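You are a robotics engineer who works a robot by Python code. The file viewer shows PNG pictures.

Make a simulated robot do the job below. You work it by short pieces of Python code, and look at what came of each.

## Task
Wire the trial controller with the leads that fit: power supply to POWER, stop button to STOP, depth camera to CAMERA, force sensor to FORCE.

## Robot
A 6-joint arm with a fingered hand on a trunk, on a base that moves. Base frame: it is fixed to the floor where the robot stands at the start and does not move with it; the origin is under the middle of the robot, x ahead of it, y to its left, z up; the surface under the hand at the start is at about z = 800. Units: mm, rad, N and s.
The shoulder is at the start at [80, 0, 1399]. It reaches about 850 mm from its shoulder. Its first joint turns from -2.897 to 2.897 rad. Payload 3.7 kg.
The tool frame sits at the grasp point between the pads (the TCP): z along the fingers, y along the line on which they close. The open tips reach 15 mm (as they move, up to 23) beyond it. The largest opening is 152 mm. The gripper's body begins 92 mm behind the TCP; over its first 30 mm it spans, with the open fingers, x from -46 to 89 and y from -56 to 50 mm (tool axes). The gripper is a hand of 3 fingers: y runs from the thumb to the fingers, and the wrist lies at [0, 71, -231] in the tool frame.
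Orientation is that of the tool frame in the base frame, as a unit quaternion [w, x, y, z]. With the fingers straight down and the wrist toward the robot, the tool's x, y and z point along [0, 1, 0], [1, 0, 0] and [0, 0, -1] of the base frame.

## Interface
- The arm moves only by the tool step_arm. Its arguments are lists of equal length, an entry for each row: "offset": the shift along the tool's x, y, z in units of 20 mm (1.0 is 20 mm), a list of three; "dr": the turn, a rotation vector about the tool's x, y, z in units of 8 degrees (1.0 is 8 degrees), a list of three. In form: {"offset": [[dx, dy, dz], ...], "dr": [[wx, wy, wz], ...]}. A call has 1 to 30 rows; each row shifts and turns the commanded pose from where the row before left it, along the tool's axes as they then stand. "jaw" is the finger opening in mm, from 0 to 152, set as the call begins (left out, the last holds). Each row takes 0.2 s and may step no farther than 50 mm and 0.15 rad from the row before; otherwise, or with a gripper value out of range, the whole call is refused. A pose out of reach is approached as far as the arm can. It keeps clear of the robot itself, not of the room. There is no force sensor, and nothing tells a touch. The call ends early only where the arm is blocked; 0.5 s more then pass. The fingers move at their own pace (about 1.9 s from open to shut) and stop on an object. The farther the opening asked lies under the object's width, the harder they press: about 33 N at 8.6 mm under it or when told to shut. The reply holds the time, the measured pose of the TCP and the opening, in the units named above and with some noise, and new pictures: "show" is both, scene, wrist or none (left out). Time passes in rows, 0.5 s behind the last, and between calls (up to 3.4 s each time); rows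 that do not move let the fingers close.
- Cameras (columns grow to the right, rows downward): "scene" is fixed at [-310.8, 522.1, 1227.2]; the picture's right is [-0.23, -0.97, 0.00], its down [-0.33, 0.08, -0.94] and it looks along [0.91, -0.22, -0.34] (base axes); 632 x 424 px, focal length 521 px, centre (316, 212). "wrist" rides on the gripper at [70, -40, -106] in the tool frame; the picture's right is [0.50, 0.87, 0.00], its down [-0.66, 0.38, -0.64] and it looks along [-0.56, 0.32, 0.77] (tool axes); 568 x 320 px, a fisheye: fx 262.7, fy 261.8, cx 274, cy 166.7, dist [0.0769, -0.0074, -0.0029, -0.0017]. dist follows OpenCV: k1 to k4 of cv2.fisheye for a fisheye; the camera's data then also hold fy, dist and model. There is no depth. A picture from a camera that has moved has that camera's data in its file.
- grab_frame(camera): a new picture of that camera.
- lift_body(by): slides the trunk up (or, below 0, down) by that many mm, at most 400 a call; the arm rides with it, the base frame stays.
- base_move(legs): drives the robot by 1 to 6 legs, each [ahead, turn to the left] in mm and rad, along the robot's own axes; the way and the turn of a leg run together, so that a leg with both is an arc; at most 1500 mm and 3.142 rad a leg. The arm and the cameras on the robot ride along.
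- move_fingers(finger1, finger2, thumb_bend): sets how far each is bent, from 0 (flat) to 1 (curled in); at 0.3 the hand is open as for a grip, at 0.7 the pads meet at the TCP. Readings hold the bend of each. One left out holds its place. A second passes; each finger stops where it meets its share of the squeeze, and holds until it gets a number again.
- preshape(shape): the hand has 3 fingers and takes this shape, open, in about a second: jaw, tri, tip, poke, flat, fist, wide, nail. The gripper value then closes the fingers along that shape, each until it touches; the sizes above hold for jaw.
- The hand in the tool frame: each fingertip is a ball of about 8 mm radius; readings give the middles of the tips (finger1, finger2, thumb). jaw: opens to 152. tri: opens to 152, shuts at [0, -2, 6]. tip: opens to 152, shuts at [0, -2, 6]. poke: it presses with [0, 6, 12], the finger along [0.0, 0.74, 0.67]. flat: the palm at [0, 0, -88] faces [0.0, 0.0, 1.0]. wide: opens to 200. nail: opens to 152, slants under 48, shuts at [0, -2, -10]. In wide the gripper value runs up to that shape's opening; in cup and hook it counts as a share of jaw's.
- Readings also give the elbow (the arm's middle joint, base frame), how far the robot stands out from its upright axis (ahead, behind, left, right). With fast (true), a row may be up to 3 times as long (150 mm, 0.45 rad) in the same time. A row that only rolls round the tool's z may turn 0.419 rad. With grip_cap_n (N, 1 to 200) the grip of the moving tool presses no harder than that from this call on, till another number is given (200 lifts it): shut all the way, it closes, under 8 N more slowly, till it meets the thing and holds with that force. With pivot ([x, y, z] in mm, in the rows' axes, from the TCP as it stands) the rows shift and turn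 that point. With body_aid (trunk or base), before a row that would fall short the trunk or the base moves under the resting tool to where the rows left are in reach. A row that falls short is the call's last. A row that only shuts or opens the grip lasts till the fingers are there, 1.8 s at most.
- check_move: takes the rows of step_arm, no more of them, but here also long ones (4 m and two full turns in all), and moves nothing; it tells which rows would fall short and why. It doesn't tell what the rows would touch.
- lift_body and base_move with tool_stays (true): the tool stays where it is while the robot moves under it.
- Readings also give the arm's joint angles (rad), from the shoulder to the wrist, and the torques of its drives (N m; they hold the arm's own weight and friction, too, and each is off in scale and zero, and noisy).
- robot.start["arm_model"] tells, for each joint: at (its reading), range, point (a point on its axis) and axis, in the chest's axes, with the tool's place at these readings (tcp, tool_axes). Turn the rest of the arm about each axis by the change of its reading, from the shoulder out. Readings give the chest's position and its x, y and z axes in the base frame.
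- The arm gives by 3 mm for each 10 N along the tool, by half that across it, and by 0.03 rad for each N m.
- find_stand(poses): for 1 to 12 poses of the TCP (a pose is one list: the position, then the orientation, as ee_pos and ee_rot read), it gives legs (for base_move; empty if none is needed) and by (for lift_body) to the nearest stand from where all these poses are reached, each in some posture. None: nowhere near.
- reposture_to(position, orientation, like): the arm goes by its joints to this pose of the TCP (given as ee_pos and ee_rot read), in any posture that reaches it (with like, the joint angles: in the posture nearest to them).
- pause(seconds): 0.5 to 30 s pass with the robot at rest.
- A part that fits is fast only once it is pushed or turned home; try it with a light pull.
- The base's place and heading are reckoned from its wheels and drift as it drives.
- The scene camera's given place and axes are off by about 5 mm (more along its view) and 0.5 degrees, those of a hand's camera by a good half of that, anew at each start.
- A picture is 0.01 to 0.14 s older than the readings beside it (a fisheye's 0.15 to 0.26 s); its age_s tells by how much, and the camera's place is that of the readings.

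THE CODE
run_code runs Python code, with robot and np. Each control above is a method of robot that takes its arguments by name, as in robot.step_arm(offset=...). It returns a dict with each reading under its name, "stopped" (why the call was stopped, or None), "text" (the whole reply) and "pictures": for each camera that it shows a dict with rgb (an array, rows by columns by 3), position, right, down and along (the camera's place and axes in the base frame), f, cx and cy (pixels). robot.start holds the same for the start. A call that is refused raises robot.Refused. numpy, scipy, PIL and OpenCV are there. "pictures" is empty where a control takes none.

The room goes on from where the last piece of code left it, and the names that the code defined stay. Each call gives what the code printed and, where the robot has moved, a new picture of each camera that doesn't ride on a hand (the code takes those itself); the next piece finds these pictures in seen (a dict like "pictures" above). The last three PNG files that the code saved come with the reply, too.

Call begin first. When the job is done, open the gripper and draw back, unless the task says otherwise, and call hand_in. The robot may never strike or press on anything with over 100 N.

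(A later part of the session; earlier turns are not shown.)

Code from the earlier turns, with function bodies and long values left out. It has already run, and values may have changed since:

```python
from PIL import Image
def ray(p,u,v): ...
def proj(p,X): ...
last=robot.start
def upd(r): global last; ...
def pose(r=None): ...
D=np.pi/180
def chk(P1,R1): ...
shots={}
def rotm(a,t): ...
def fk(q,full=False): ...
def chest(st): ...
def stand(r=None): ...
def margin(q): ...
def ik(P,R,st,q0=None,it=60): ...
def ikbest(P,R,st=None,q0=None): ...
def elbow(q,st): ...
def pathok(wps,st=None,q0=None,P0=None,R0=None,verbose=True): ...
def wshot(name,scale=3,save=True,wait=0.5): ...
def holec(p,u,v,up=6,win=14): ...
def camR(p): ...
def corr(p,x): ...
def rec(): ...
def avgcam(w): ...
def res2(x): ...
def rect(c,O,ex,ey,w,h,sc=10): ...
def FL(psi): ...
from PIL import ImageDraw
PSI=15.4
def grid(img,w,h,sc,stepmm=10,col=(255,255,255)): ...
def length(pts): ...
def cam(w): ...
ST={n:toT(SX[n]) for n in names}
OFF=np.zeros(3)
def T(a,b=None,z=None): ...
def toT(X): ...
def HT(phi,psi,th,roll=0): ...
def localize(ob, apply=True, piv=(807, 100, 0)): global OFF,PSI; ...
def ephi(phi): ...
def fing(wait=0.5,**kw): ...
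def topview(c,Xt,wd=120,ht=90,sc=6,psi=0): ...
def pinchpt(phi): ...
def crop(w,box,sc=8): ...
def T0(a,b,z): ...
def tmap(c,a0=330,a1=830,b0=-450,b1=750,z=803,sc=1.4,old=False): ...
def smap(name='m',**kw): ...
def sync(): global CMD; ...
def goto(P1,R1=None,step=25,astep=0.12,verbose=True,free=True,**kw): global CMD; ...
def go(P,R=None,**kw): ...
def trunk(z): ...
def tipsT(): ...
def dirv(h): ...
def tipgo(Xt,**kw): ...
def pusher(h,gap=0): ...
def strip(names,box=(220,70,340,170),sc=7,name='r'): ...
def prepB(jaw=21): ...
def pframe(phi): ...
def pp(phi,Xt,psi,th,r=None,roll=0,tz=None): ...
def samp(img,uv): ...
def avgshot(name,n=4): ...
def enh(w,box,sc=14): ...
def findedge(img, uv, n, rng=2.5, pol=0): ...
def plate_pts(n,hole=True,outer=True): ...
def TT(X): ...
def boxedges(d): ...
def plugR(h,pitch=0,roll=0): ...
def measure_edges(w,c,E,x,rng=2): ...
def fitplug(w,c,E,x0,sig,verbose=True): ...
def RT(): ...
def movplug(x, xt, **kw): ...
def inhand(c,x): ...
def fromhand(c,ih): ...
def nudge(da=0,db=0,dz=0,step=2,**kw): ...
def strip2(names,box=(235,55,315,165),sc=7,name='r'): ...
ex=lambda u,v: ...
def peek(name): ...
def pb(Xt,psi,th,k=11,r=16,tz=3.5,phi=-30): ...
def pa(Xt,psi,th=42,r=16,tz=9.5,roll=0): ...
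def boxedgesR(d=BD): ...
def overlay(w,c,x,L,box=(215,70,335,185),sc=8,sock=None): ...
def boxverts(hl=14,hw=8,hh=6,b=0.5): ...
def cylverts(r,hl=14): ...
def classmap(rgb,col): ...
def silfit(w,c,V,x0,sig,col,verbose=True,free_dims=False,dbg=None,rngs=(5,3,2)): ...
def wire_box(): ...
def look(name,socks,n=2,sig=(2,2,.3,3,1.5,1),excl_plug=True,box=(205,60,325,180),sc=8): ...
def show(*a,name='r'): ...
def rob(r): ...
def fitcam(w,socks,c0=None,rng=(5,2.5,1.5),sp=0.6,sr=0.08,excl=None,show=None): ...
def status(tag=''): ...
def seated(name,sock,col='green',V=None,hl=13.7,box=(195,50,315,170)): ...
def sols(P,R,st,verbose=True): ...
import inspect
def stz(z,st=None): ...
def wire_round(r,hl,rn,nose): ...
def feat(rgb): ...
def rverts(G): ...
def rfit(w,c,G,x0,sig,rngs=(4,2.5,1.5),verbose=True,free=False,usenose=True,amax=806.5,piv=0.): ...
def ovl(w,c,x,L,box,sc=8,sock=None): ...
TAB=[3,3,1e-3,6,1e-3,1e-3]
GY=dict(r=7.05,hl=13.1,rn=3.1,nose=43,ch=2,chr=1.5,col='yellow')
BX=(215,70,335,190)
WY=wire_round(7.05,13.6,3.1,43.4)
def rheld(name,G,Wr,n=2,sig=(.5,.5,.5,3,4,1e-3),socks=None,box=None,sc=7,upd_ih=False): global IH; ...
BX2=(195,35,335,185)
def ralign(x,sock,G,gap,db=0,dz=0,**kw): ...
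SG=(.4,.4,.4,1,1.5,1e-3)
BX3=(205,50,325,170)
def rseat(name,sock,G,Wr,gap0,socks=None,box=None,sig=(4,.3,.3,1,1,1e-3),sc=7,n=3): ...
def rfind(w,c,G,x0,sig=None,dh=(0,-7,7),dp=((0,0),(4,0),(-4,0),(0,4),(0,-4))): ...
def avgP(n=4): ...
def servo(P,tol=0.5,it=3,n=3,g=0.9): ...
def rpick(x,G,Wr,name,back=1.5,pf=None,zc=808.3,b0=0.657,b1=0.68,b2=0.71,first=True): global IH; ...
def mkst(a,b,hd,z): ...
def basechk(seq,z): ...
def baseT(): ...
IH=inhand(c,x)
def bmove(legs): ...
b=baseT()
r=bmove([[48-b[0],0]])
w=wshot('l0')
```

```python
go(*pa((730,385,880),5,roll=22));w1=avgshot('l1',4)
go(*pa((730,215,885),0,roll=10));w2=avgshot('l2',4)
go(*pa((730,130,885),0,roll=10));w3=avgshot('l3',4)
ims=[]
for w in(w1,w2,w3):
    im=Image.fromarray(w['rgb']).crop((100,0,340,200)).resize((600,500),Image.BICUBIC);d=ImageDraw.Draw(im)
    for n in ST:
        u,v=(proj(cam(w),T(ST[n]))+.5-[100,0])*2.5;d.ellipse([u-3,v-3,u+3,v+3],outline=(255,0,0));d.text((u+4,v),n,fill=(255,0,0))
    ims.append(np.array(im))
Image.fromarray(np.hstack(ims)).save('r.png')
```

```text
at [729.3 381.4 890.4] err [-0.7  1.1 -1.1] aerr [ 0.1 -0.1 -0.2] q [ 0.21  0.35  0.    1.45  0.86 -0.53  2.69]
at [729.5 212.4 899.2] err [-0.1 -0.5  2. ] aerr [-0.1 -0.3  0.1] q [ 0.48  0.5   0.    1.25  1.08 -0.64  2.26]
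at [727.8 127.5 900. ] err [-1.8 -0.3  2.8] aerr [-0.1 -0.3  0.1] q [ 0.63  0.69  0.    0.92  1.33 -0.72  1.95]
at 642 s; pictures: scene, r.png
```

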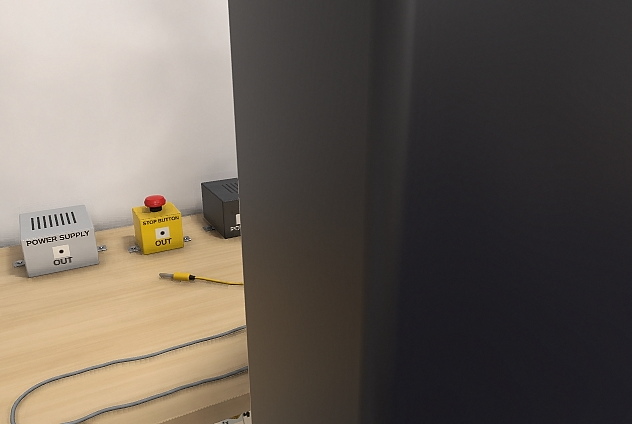

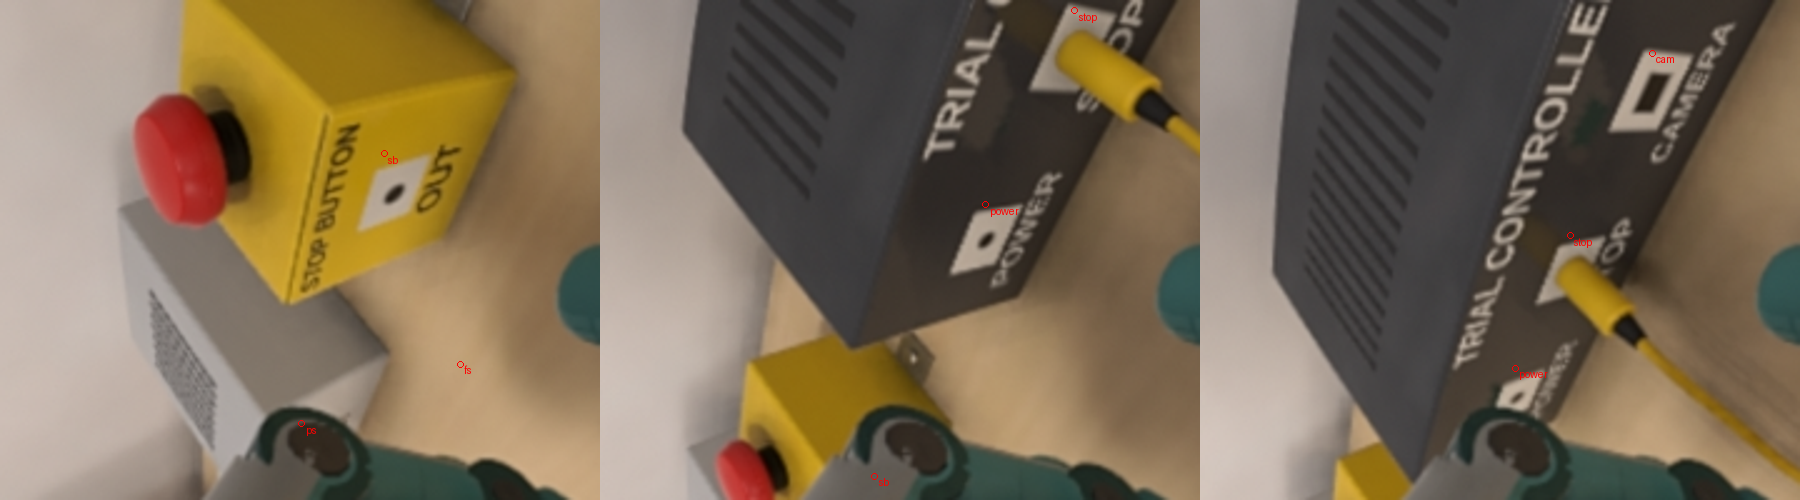

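```python
ob=[]
for k,n,u,v in[('l1','sb',257.5,77),('l2','power',254,95.5),('l3','cam',280.3,36.3),('l3','power',226.3,159.5),('l0','sb',253.3,15.3),('l0','ps',186.3,125.7)]:
    h_=holec(shots[k],u,v,win=14 if n=='cam' else 6 if n in('sb',) else 4);print(k,n,h_)
    if h_: ob.append((k,n)+h_)
s=localize(ob);print(PSI,OFF,baseT())
for k,n,u,v in ob:
    o,d=ray(cam(shots[k]),u,v);o=toT(o);d=RT().T@d;print(k,n,(o+d*(807.4-o[0])/d[0]-ST[n]).round(2))
```

```text
l1 sb (np.float64(257.2770034843206), np.float64(77.1668118466899))
l2 power (np.float64(254.0528888888889), np.float64(95.66222222222223))
l3 cam (np.float64(280.3424343322235), np.float64(36.720347761746204))
l3 power (np.float64(226.39190031152648), np.float64(158.58878504672896))
l0 sb (np.float64(253.13172796263865), np.float64(15.469439579684765))
l0 ps (np.float64(186.06994535519127), np.float64(125.71693989071039))
drift [-8.99  7.64  0.33] view [ 0.34  0.06  0.11 -0.01  0.05  0.01 -0.32 -0.09 -0.05  0.01 -0.03 -0.01  0.72  0.03  0.06 -0.01  0.07  0.02  0.24 -0.44  1.23  0.09  0.08  0.01] res [-0.34 -0.11  0.22  0.01 -0.29  0.46  0.53 -0.81  0.15  0.05  0.4   0.05]
15.238778415434705 [-3.52  5.99  0.  ] [ 56.33 419.76  -3.09]
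l1 sb [ 0.1   0.74 -1.08]
l2 power [ 0.04 -0.34  1.6 ]
l3 cam [-0.02  0.1   0.68]
l3 power [0.04 1.14 0.83]
l0 sb [ 0.1  -0.09  0.86]
l0 ps [ 0.1  -0.78  1.3 ]
at 642 s; pictures: none, as the robot has not moved
```

```python
sync()
go(*pa((690,380,900),35,roll=5));fing(finger1=0.58,finger2=0.58,wait=0)
go(*pa((665,412,850),52))
w=avgshot('z8',3);c=cam(w)
tmap(c,600,740,340,500,807.8,5).save('t.png')
x=rfind(w,c,GY,[667,416,807.8,52,0,0],dp=((0,0),(6,0),(-6,0),(0,6),(0,-6),(6,-6),(-6,6)))
Image.fromarray(ovl(w,c,x,WY,(245,65,365,195),6)).save('r.png')
```

```text
at [691.9 378.5 908.7] err [ 1.7 -0.3 -3.7] aerr [-0.1  0.5 -0.2] q [ 0.34  0.4   0.    1.47  1.23 -1.1   2.09]
bend [0.57, 0.57, 1.0] tips [[28.5, 17.6, 6.4], [-28.0, 16.6, 6.0], [0.3, 29.8, -39.8]] r [33.5  32.55 29.8 ]
at [667.2 413.1 862.1] err [ 2.4  1.4 -0.3] aerr [-0.   0.1 -0.1] q [ 0.34  0.43  0.    1.25  1.4  -1.32  1.72]
rfit [668.32 402.41 807.8   50.65  -0.    -0.  ] n 2 18 mad 0.07 
score 19
at 647 s; pictures: scene, t.png, r.png
```

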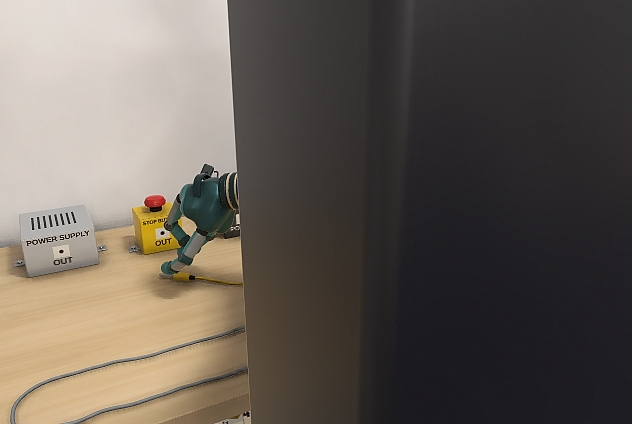

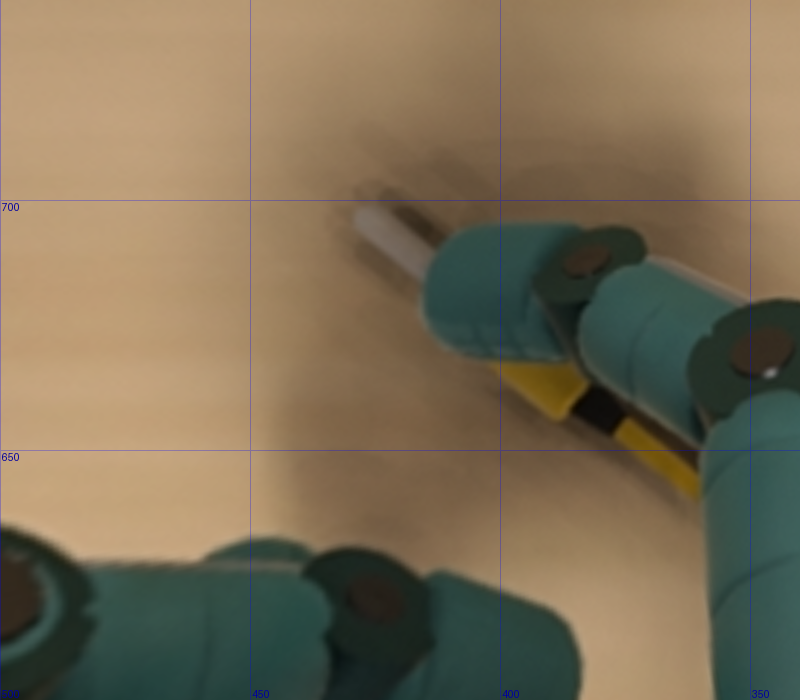

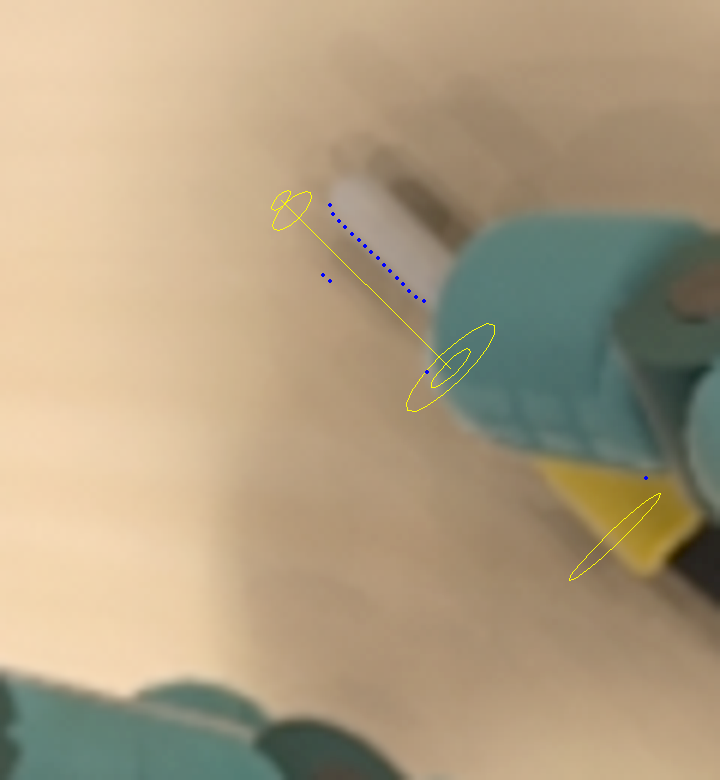

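```python
go(*pa((670,394,830),51));w=avgshot('z8',3);c=cam(w)
x=rfind(w,c,GY,[671,396,807.8,51,0,0])
def down(x,G,name,back=1.0,pf=None,zc=808.4,b0=0.645,zt=810.5):
    pf=pf or (lambda X,h:pa(X,h))
    C=x[:3]-back*dirv(x[3]);h=x[3]
    fing(finger1=0.62,finger2=0.62,wait=0)
    go(*pf((C[0],C[1],814),h),step=5,verbose=False)
    w=avgshot(name,3);c=cam(w);x=rfit(w,c,G,x,TAB,rngs=(3,2,1.5))
    C=x[:3]-back*dirv(x[3]);P=pf((C[0],C[1],813),h)[0];print('servo',servo(P,it=2,tol=.7).round(1))
    fing(finger1=b0,finger2=b0,wait=0)
    nudge(dz=zc-813,step=3)
    e=avgP(4)-toT(pf((C[0],C[1],zc),h)[0]);print('err',e.round(1));status()
    return x
def tipz(n=4):
    Z=[]
    for i in range(n): upd(robot.pause(seconds=0.5));Z.append(tipsT()[:2])
    return np.mean(Z,0).round(1)
x=down(x,GY,'z9');print(tipz())
w=avgshot('z9',2);c=cam(w);x=rfit(w,c,GY,x,TAB,rngs=(3,2,1.5));Image.fromarray(ovl(w,c,x,WY,BX,6)).save('r.png')
```

```text
at [670.2 393.9 841.1] err [ 0.5  0.2 -1.3] aerr [0.1 0.2 0.1] q [ 0.37  0.46  0.    1.12  1.42 -1.32  1.62]
rfit [669.62 394.41 807.8   50.62  -0.     0.  ] n 72 53 mad 0.17 
score 117
bend [0.62, 0.62, 1.0] tips [[20.2, 11.9, 6.8], [-19.6, 11.8, 6.2], [0.3, 29.8, -39.8]] r [23.44 22.88 29.8 ]
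rfit [669.43 393.47 807.8   50.59  -0.    -0.  ] n 74 56 mad 0.19 
servo [-0.1 -0.3 -0.4]
bend [0.64, 0.64, 1.0] tips [[17.1, 10.1, 5.5], [-17.6, 10.5, 6.5], [0.3, 29.8, -39.8]] r [19.86 20.49 29.8 ]
err [-0.2 -0.3 -0.1]
 tcp [668.4 392.1 820.7] cmd [668.5 392.4 821.6] tips [679.1 378.3 809.8 652.6 400.6 808.9] tq [-0.54, 16.42, 1.45, 7.3, 0.92, -0.12, -0.07]
[[679.1 378.3 809.8]
 [652.6 400.6 808.9]]
rfit [670.17 392.92 807.8   50.46  -0.    -0.  ] n 61 56 mad 0.17
at 661 s; pictures: scene, r.png
```

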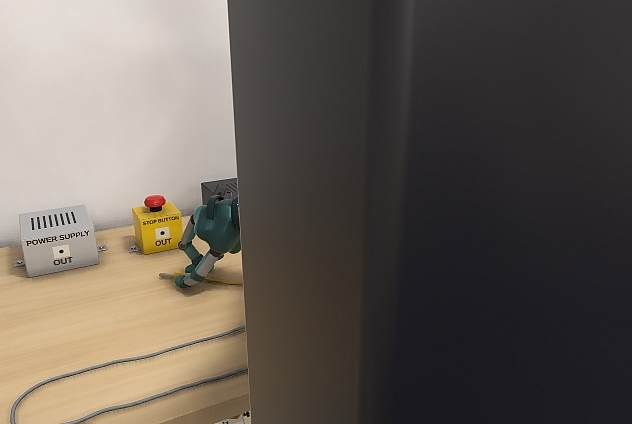

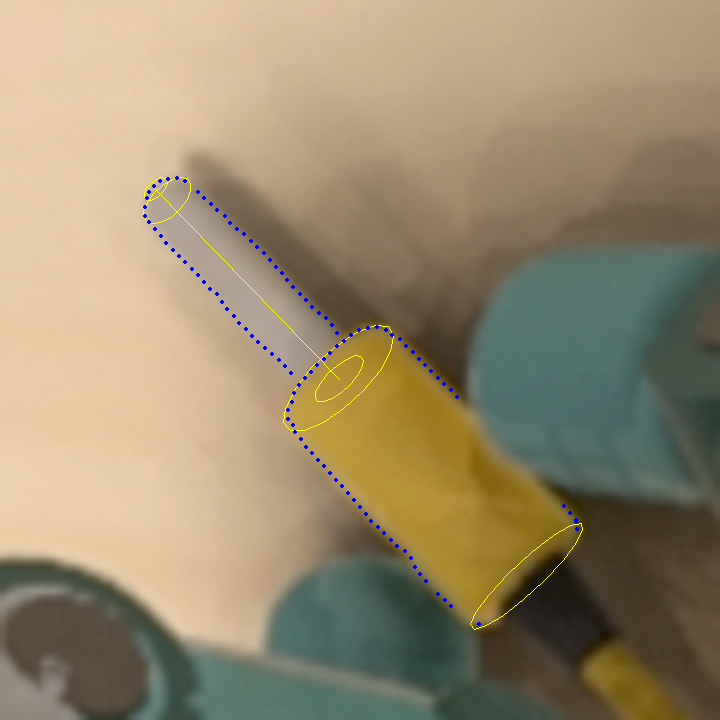

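```python
def close(x,G,Wr,name,b1=0.675,b2=0.71):
    global IH
    fing(finger1=b1,finger2=b1,wait=0);fing(finger1=b2,finger2=b2);status()
    w=avgshot(name,3);c=cam(w);x=rfind(w,c,G,x+np.r_[2*dirv(x[3]),0,0,0],dh=(0,-4,4),dp=((0,0),(2,2),(-2,-2),(2,-2),(-2,2)));IH=inhand(c,x)
    w['ov']=ovl(w,c,x,Wr,BX,7);w['pl']=enh(w,BX,7);return w,c,x
w,c,x=close(x,GY,WY,'z10');show(('z10','ov'))
```

```text
bend [0.67, 0.67, 1.0] tips [[13.4, 6.6, 5.7], [-11.8, 6.9, 5.7], [0.3, 29.8, -39.8]] r [14.94 13.67 29.8 ]
bend [0.66, 0.66, 1.0] tips [[12.1, 6.7, 9.2], [-12.1, 7.9, 10.1], [0.3, 29.6, -40.0]] r [13.83 14.45 29.6 ]
 tcp [666.9 392.8 823.3] cmd [668.5 392.4 821.6] tips [677.  386.1 811.9 658.1 401.2 810.6] tq [-1.05, 15.07, 1.68, 6.56, 0.42, 0.08, -0.13]
rfit [671.98 395.52 807.8   50.06  -0.    -0.  ] n 36 54 mad 0.19 
score 81
at 664 s; pictures: scene, r.png
```

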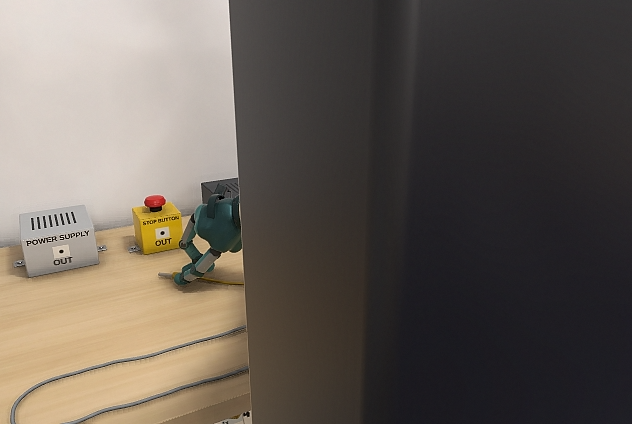

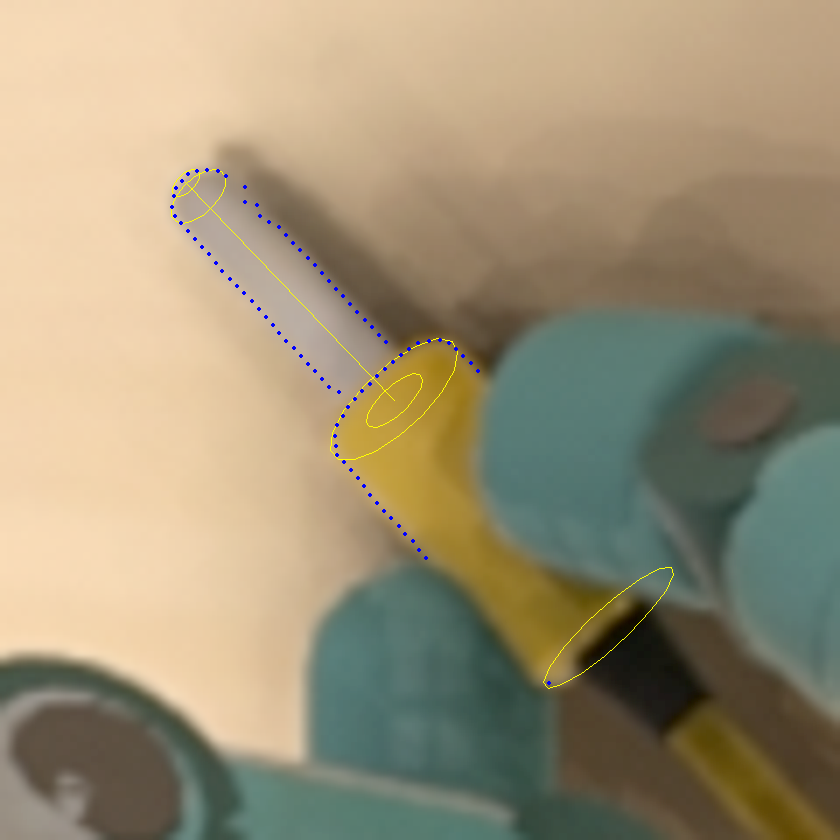

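```python
def gedge(F,p_,n,rg):
    s=np.arange(-rg-1,rg+1.01,0.25);pr=samp(F,p_+s[:,None]*n);g=np.linalg.norm(pr[8:]-pr[:-8],axis=1);s2=s[4:-4]
    i=int((g*np.exp(-.5*(s2/(rg*1.2))**2)).argmax())
    while 0<i<len(g)-1 and (g[i+1]>g[i] or g[i-1]>g[i]): i+=1 if g[i+1]>g[i-1] else -1
    if i<1 or i>len(g)-2: return 0,0
    return s2[i]+0.25*0.5*(g[i-1]-g[i+1])/(g[i-1]-2*g[i]+g[i+1]-1e-9),g[i]
fitcam_old=fitcam
src=inspect.getsource(fitcam_old).replace("d,s_=findedge(img,uv[i],nn[i],rg,E[i][3])","d,s_=findedge(img,uv[i],nn[i],rg,E[i][3]) if (E[i][3]==1 or socks[0] not in('sb',)) else findedge(np.repeat(img[...,2:],3,2),uv[i],nn[i],rg,-1)")
exec(src)
nudge(dz=9,step=3)
w,c,x=rheld('z11',GY,WY,n=1,sig=(1,1,.5,4,4,1e-3))
wps=[pa((680,400,842),40,roll=5),pa((700,396,845),15,roll=20),pa((735,394,842),0,roll=24)]
for p in wps: go(*p,step=10,astep=0.06,free=False)
w,c,x=rheld('z12',GY,WY,socks=['sb'],box=BX2,sc=6)
show(('z12','ov'),('z12','pl'))
```

```text
z11 rigid [672.9 395.4 814.6  50.   -0.2] fit [673.6 393.8 814.4  53.5   4.5] tips [11.1  6.2  8.9 -8.1  4.9  8.3] tq [-0.58, 16.63, 1.63, 7.37]
at [680.8 399.4 854.1] err [ 0.5  0.5 -0.3] aerr [ 0.2 -0.2  0. ] q [ 0.33  0.38  0.    1.29  1.37 -1.12  1.84]
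at [700.4 392.4 857.1] err [-0.3  0.6  0.4] aerr [ 0.1 -0.2 -0.2] q [ 0.25  0.28  0.    1.42  1.18 -0.66  2.32]
at [734.9 388.9 852.8] err [ 0.3 -0.  -0.5] aerr [-0.   0.  -0.1] q [ 0.14  0.3   0.    1.37  0.84 -0.34  2.73]
z12 rigid [740.  393.8 838.   -0.6  -0.3] fit [739.4 394.1 838.4  -2.9   5.7] tips [11.1  6.2  8.9 -8.1  4.9  8.3] tq [-0.53, 15.17, 1.39, 8.12]
   cam (28, 0.18, array([-0.4 ,  0.22,  0.32])) tip-socket [-24.82  -2.52   3.88] body [-67.95  -0.32  -0.46]
at 671 s; pictures: scene, r.png
```

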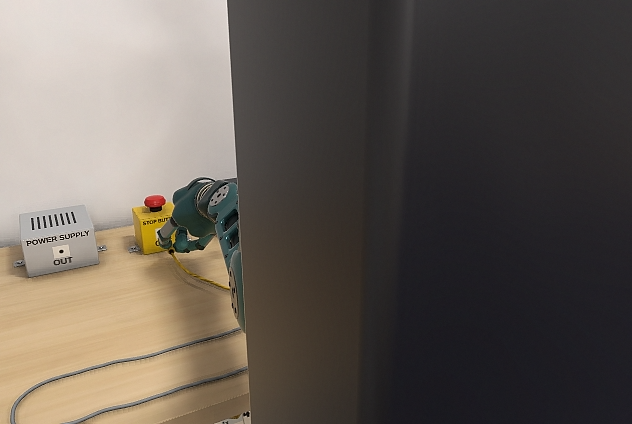

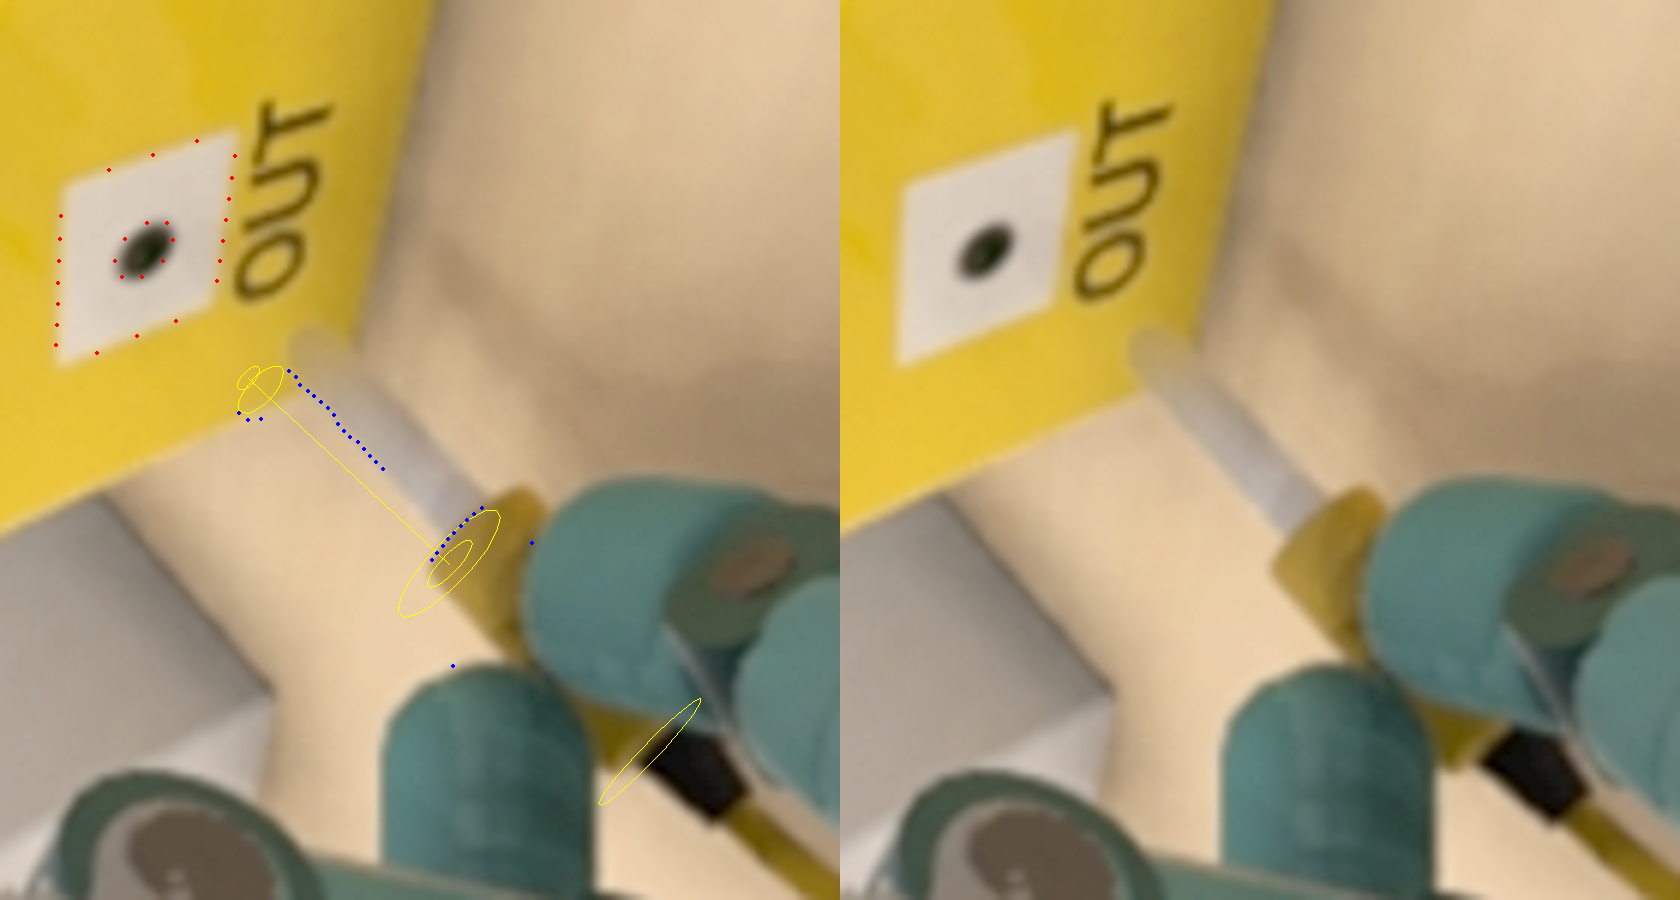

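```python
go(*pa((705,396,842),15,roll=18),step=10,astep=0.06,free=False)
go(*pa((700,398,826),24,roll=0),step=6,astep=0.06,free=False)
go(*pa((700,398,814.5),24),step=3,free=False);status();print(last['fingertips'])
fing(finger1=0.62,finger2=0.62)
go(*pa((700,398,825),24),step=5)
w=avgshot('z13',3);c=cam(w)
x=rfind(w,c,GY,[703,399,807.8,24,0,0],dp=((0,0),(5,0),(-5,0),(0,5),(0,-5)))
Image.fromarray(ovl(w,c,x,WY,(225,55,345,190),6)).save('r.png')
```

```text
at [705.9 393.  853.3] err [ 0.3  0.8 -0.5] aerr [ 0.1 -0.1  0.2] q [ 0.24  0.3   0.    1.4   1.18 -0.65  2.28]
at [699.9 398.  838.1] err [ 0.3  0.2 -0.3] aerr [ 0.2  0.2 -0.2] q [ 0.21  0.27  0.    1.41  1.23 -0.72  1.9 ]
at [699.6 398.3 827.1] err [-0.   0.5  0.2] aerr [-0.1  0.1 -0. ] q [ 0.21  0.27  0.    1.36  1.27 -0.71  1.84]
 tcp [699.6 398.3 827.1] cmd [699.6 397.8 826.9] tips [705.3 388.7 816.3 698.9 407.3 817.5] tq [-0.53, 13.3, 1.51, 7.08, 0.37, 0.04, -0.06]
[[11.1, 6.2, 8.9], [-8.5, 4.2, 9.1], [0.2, 30.4, -41.9]]
bend [0.62, 0.62, 1.0] tips [[19.9, 12.2, 6.9], [-19.9, 10.8, 6.1], [0.1, 30.0, -39.5]] r [23.34 22.64 30.  ]
at [700.  397.3 836.2] err [ 0.3 -0.5 -1.2] aerr [-0.3  0.2 -0.2] q [ 0.21  0.27  0.    1.4   1.22 -0.72  1.9 ]
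rfit [705.62 397.59 807.8   20.96  -0.    -0.  ] n 52 53 mad 0.14 
score 92
at 678 s; pictures: scene, r.png
```

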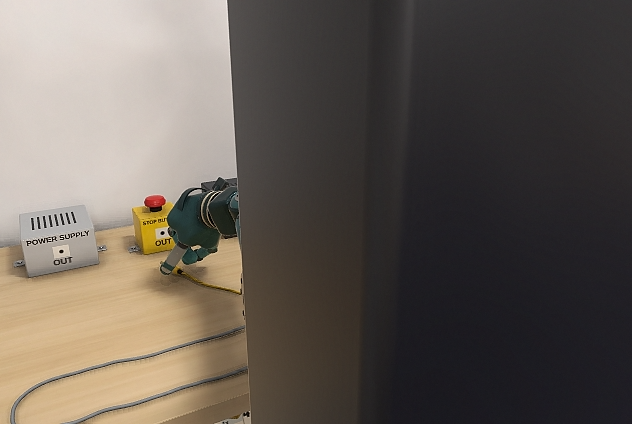

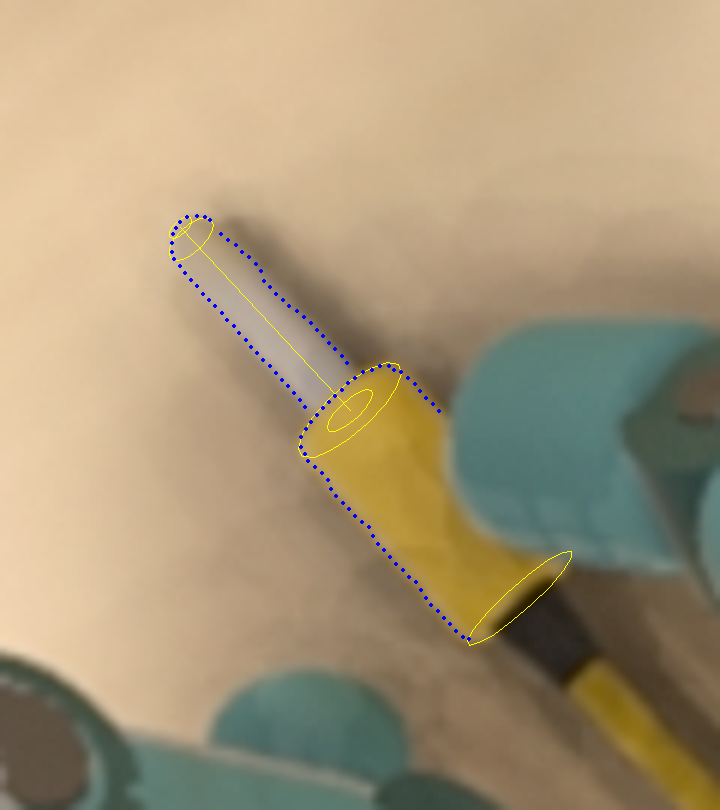

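```python
def avgP(n=1): upd(robot.pause(seconds=0.5));return toT(pose()[0])
x=down(x,GY,'z14',zc=808.2,b0=0.65)
fing(finger1=0.68,finger2=0.68);status()
def ontable(x,G,Wr,name):
    global IH
    w=avgshot(name,3);c=cam(w);x=rfind(w,c,G,x+np.r_[1.5*dirv(x[3]),0,0,0],dh=(0,-4,4),dp=((0,0),(2,2),(-2,-2),(2,-2),(-2,2)));IH=inhand(c,x)
    w['ov']=ovl(w,c,x,Wr,BX,7);w['pl']=enh(w,BX,7);return w,c,x
w,c,x=ontable(x,GY,WY,'z15')
nudge(dz=8,step=2)
w,c,x=rheld('z16',GY,WY,n=2,sig=(1,1,1,4,4,1e-3))
show(('z15','ov'),('z16','ov'))
```

```text
bend [0.62, 0.62, 1.0] tips [[19.9, 12.2, 6.9], [-19.9, 10.8, 6.1], [0.1, 30.0, -39.5]] r [23.34 22.64 30.  ]
rfit [704.95 397.61 807.8   20.93  -0.    -0.  ] n 79 53 mad 0.18 
servo [-0.2  0.   0.3]
bend [0.65, 0.65, 1.0] tips [[14.9, 9.6, 7.5], [-16.2, 9.0, 5.7], [0.1, 30.0, -39.5]] r [17.72 18.53 30.  ]
err [0.4 0.7 0.3]
 tcp [704.  397.8 820.9] cmd [704.2 397.1 821.2] tips [707.3 383.1 808.9 695.6 411.9 810.6] tq [-0.43, 13.97, 1.47, 8.08, 0.57, 0.09, -0.06]
bend [0.67, 0.67, 1.0] tips [[11.8, 7.0, 6.0], [-11.7, 8.0, 7.0], [0.1, 30.0, -39.5]] r [13.72 14.17 30.  ]
 tcp [704.1 397.8 820.8] cmd [704.2 397.1 821.2] tips [707.2 386.3 811.7 698.8 408.3 810.2] tq [-0.66, 14.26, 1.5, 7.87, 0.57, 0.06, 0.02]
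rfit [707.85 397.77 807.8   20.59  -0.    -0.  ] n 41 54 mad 0.16 
score 86
z16 rigid [707.  397.7 816.4  20.6  -0.1] fit [707.2 398.2 815.6  20.3   0.8] tips [ 11.8   7.    6.  -11.7   8.    7. ] tq [-0.54, 14.56, 1.49, 8.18]
at 687 s; pictures: scene, r.png
```

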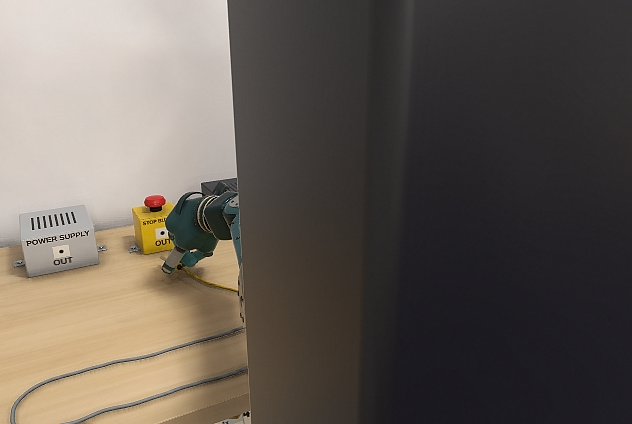

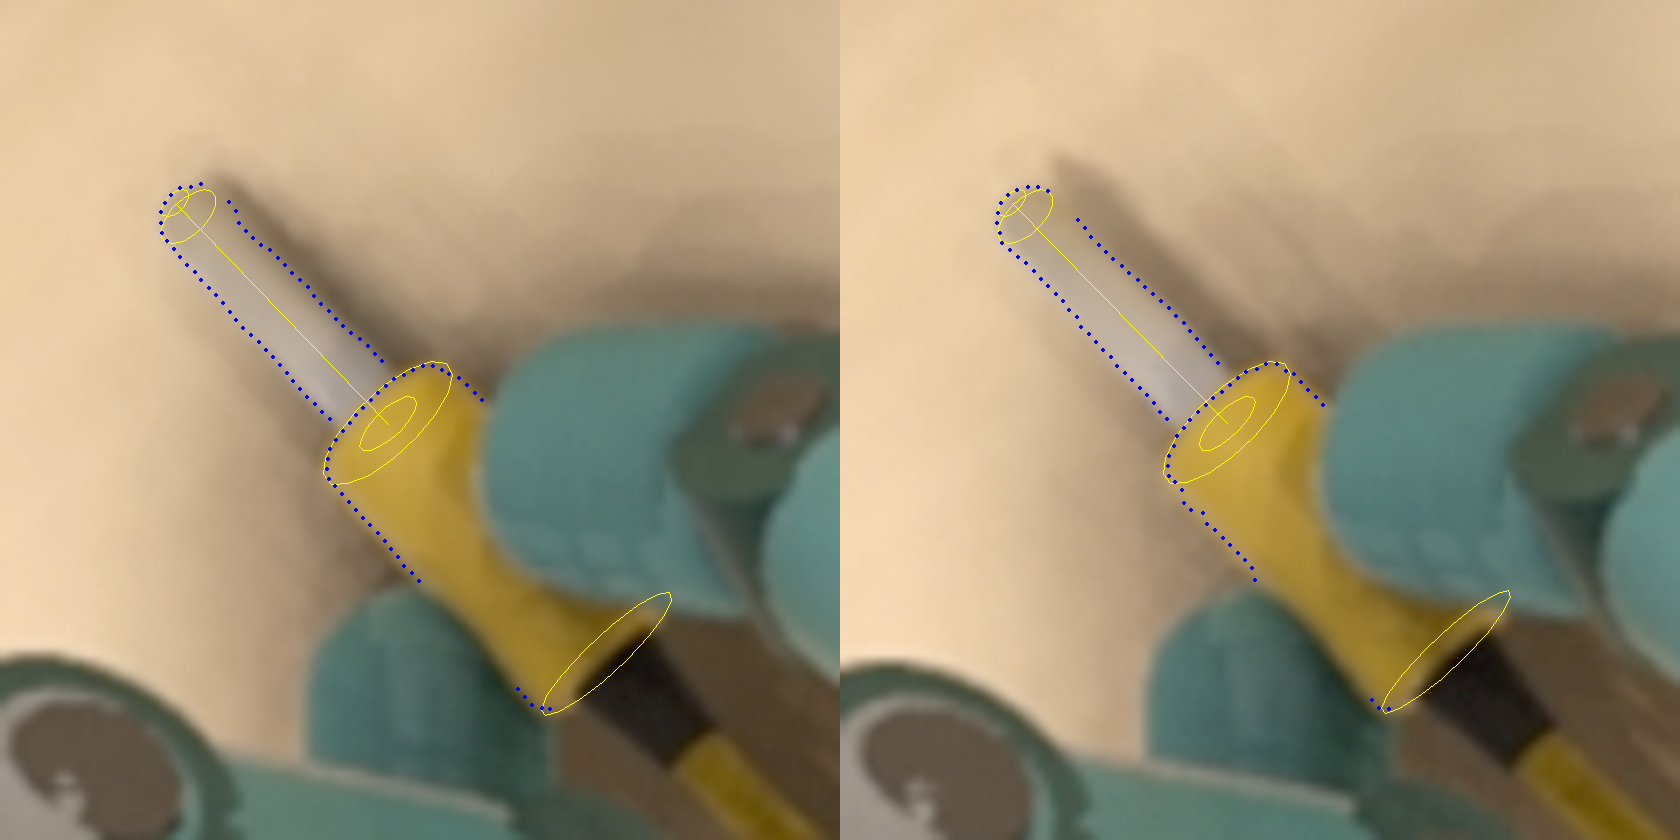

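```python
upd(robot.pause(seconds=10))
w,c,x=rheld('z17',GY,WY,n=2,sig=(1,1,1,4,4,1e-3))
if w['score']>60 and np.abs(x[:3]-fromhand(c,IH)[:3]).max()<1.5:
    for p in [pa((712,397,840),15,roll=14),pa((738,394,841),0,roll=24)]: go(*p,step=8,astep=0.05,free=False)
    w,c,x=rheld('z18',GY,WY,socks=['sb'],box=BX2,sc=6)
    show(('z18','ov'),('z18','pl'))
```

```text
z17 rigid [707.  397.8 816.4  20.6  -0.1] fit [707.2 398.3 815.7  20.3   0.7] tips [ 11.8   7.    6.  -11.7   8.    7. ] tq [-0.6, 14.09, 1.45, 7.87]
at [712.2 394.5 851.9] err [-0.1  0.5 -0.1] aerr [ 0.1 -0.   0.1] q [ 0.22  0.3   0.    1.4   1.15 -0.62  2.24]
at [738.2 388.9 852. ] err [ 0.6 -0.  -0.3] aerr [-0.1  0.1  0.2] q [ 0.14  0.32  0.    1.36  0.84 -0.34  2.72]
z18 rigid [740.6 392.9 840.1  -0.3  -0. ] fit [740.7 393.2 839.6  -0.6   1.1] tips [ 11.8   7.    6.  -11.7   8.    7. ] tq [-0.67, 15.01, 1.73, 8.25]
   cam (28, 0.2, array([-0.75,  0.27,  0.15])) tip-socket [-23.19  -1.61   1.57] body [-66.58  -1.19   0.73]
at 702 s; pictures: scene, r.png
```

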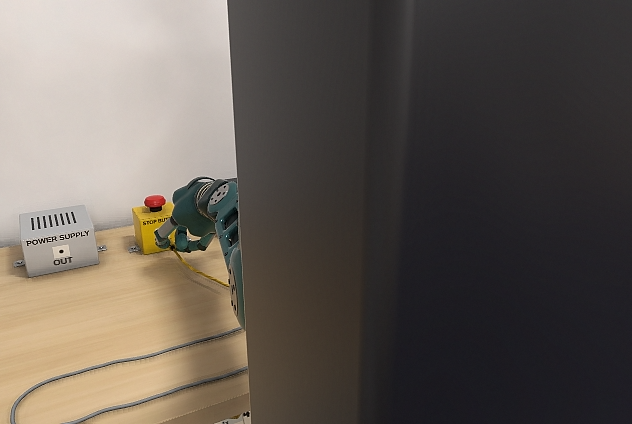

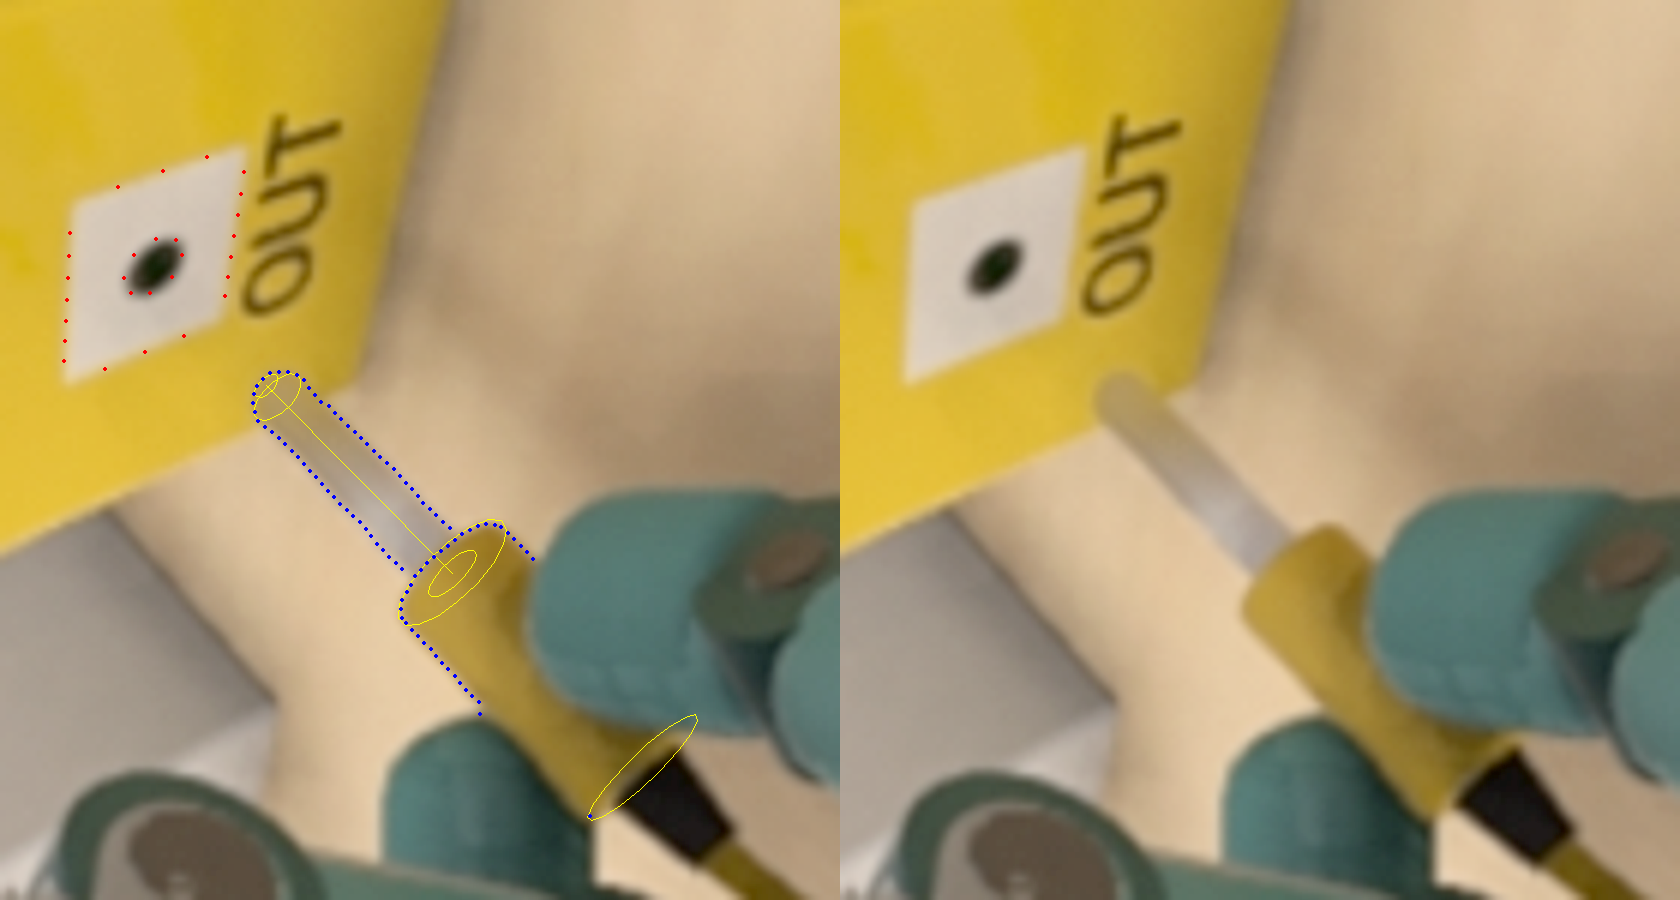

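```python
IH=inhand(c,x)
ralign(x,'sb',GY,4,0,0.6)
w,c,x=rheld('z19',GY,WY,n=3,socks=['sb'],box=BX3,sig=SG)
show(('z19','ov'),('z19','pl'))
```

```text
at [757.3 389.7 852.9] err [ 0.2 -0.4  0.6] aerr [0.3 0.2 0.1] q [ 0.14  0.39  0.    1.25  0.88 -0.34  2.68]
z19 rigid [760.3 394.4 839.4   0.    0.2] fit [760.3 394.6 839.2  -0.6   0.4] tips [ 11.8   7.    6.  -11.7   8.    7. ] tq [-0.71, 16.07, 1.57, 8.44]
   cam (24, 0.2, array([ 0.38, -0.15,  0.14])) tip-socket [-3.61 -0.23  0.64] body [-47.01   0.22   0.3 ]
at 704 s; pictures: scene, r.png
```

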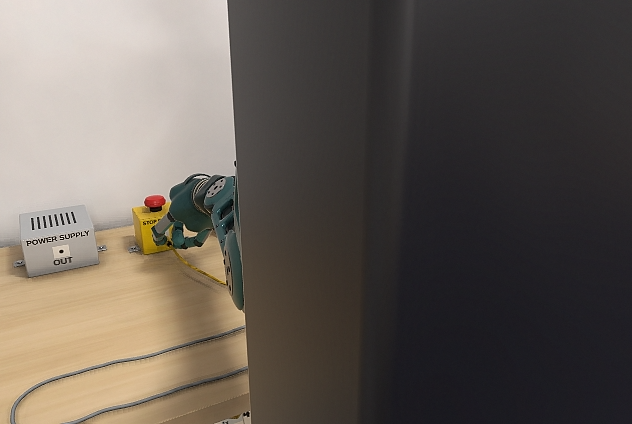

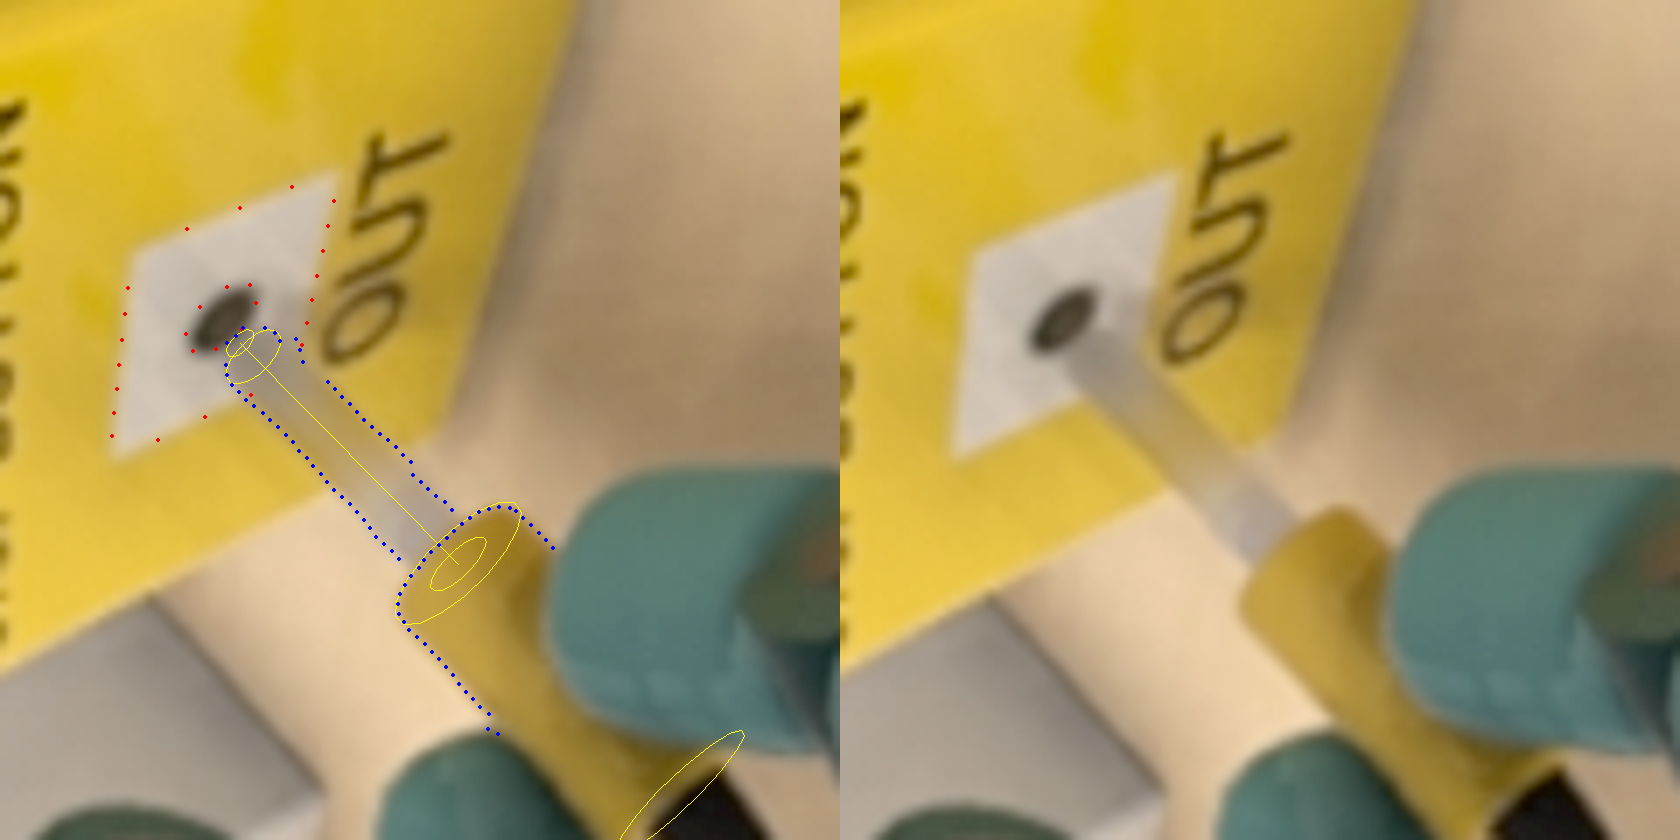

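```python
def feed(n,step,G,Wr,socks,name,tol=1.2):
    for i in range(n):
        nudge(step)
        w,c,x=rheld('%s%d'%(name,i),G,Wr,n=2,socks=socks,box=BX3,sig=(1.5,.5,.5,1.5,2,1e-3))
        d=x[:3]-fromhand(c,IH)[:3]
        if np.abs(d).max()>tol: print('shift',d.round(1));break
    return w,c,x,i
w,c,x,i=feed(5,3,GY,WY,['sb'],'f')
show(('f1','pl'),('f%d'%i,'ov'))
```

```text
f0 rigid [763.2 394.6 838.6  -0.    0.2] fit [763.4 395.1 838.4  -0.9   0.5] tips [ 11.8   7.    6.  -11.7   8.    7. ] tq [-0.67, 16.12, 1.43, 8.27]
   cam (22, 0.23, array([ 0.19, -0.28, -0.19])) tip-socket [-0.48 -0.04 -0.13] body [-43.87   0.63  -0.54]
f1 rigid [766.3 394.9 838.9  -0.1   0.1] fit [766.4 395.4 838.7   0.3  -0.6] tips [ 11.8   7.    6.  -11.7   8.    7. ] tq [-1.0, 16.76, 1.71, 8.16]
   cam (18, 0.07, array([-0.23, -0.03, -0.15])) tip-socket [ 2.51  1.17 -0.57] body [-40.89   0.94  -0.15]
f2 rigid [768.5 394.9 838.4  -0.    0.2] fit [768.7 395.3 838.2   0.7   0.1] tips [ 11.8   7.    6.  -11.7   8.    7. ] tq [-1.17, 16.81, 1.37, 8.51]
   cam (18, 0.09, array([ 0.04, -0.08, -0.06])) tip-socket [ 4.78  1.42 -0.62] body [-38.62   0.87  -0.73]
f3 rigid [771.3 394.2 839.3  -0.1   0.2] fit [771.4 394.6 839.1   0.6  -0.6] tips [ 11.8   7.    6.  -11.7   8.    7. ] tq [-0.68, 16.82, 1.21, 8.02]
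   cam (18, 0.07, array([-0.75, -0.01, -0.41])) tip-socket [ 7.47  0.68 -0.24] body [-35.92   0.21   0.2 ]
f4 rigid [774.1 394.1 839.2   0.    0.2] fit [774.  394.6 839.    0.8  -0.4] tips [ 10.8   7.9   5.8 -11.7   8.    7. ] tq [-1.04, 17.96, 1.55, 8.59]
   cam (18, 0.1, array([-0.07, -0.06, -0.1 ])) tip-socket [10.13  0.75 -0.25] body [-33.26   0.16   0.08]
at 710 s; pictures: scene, r.png
```

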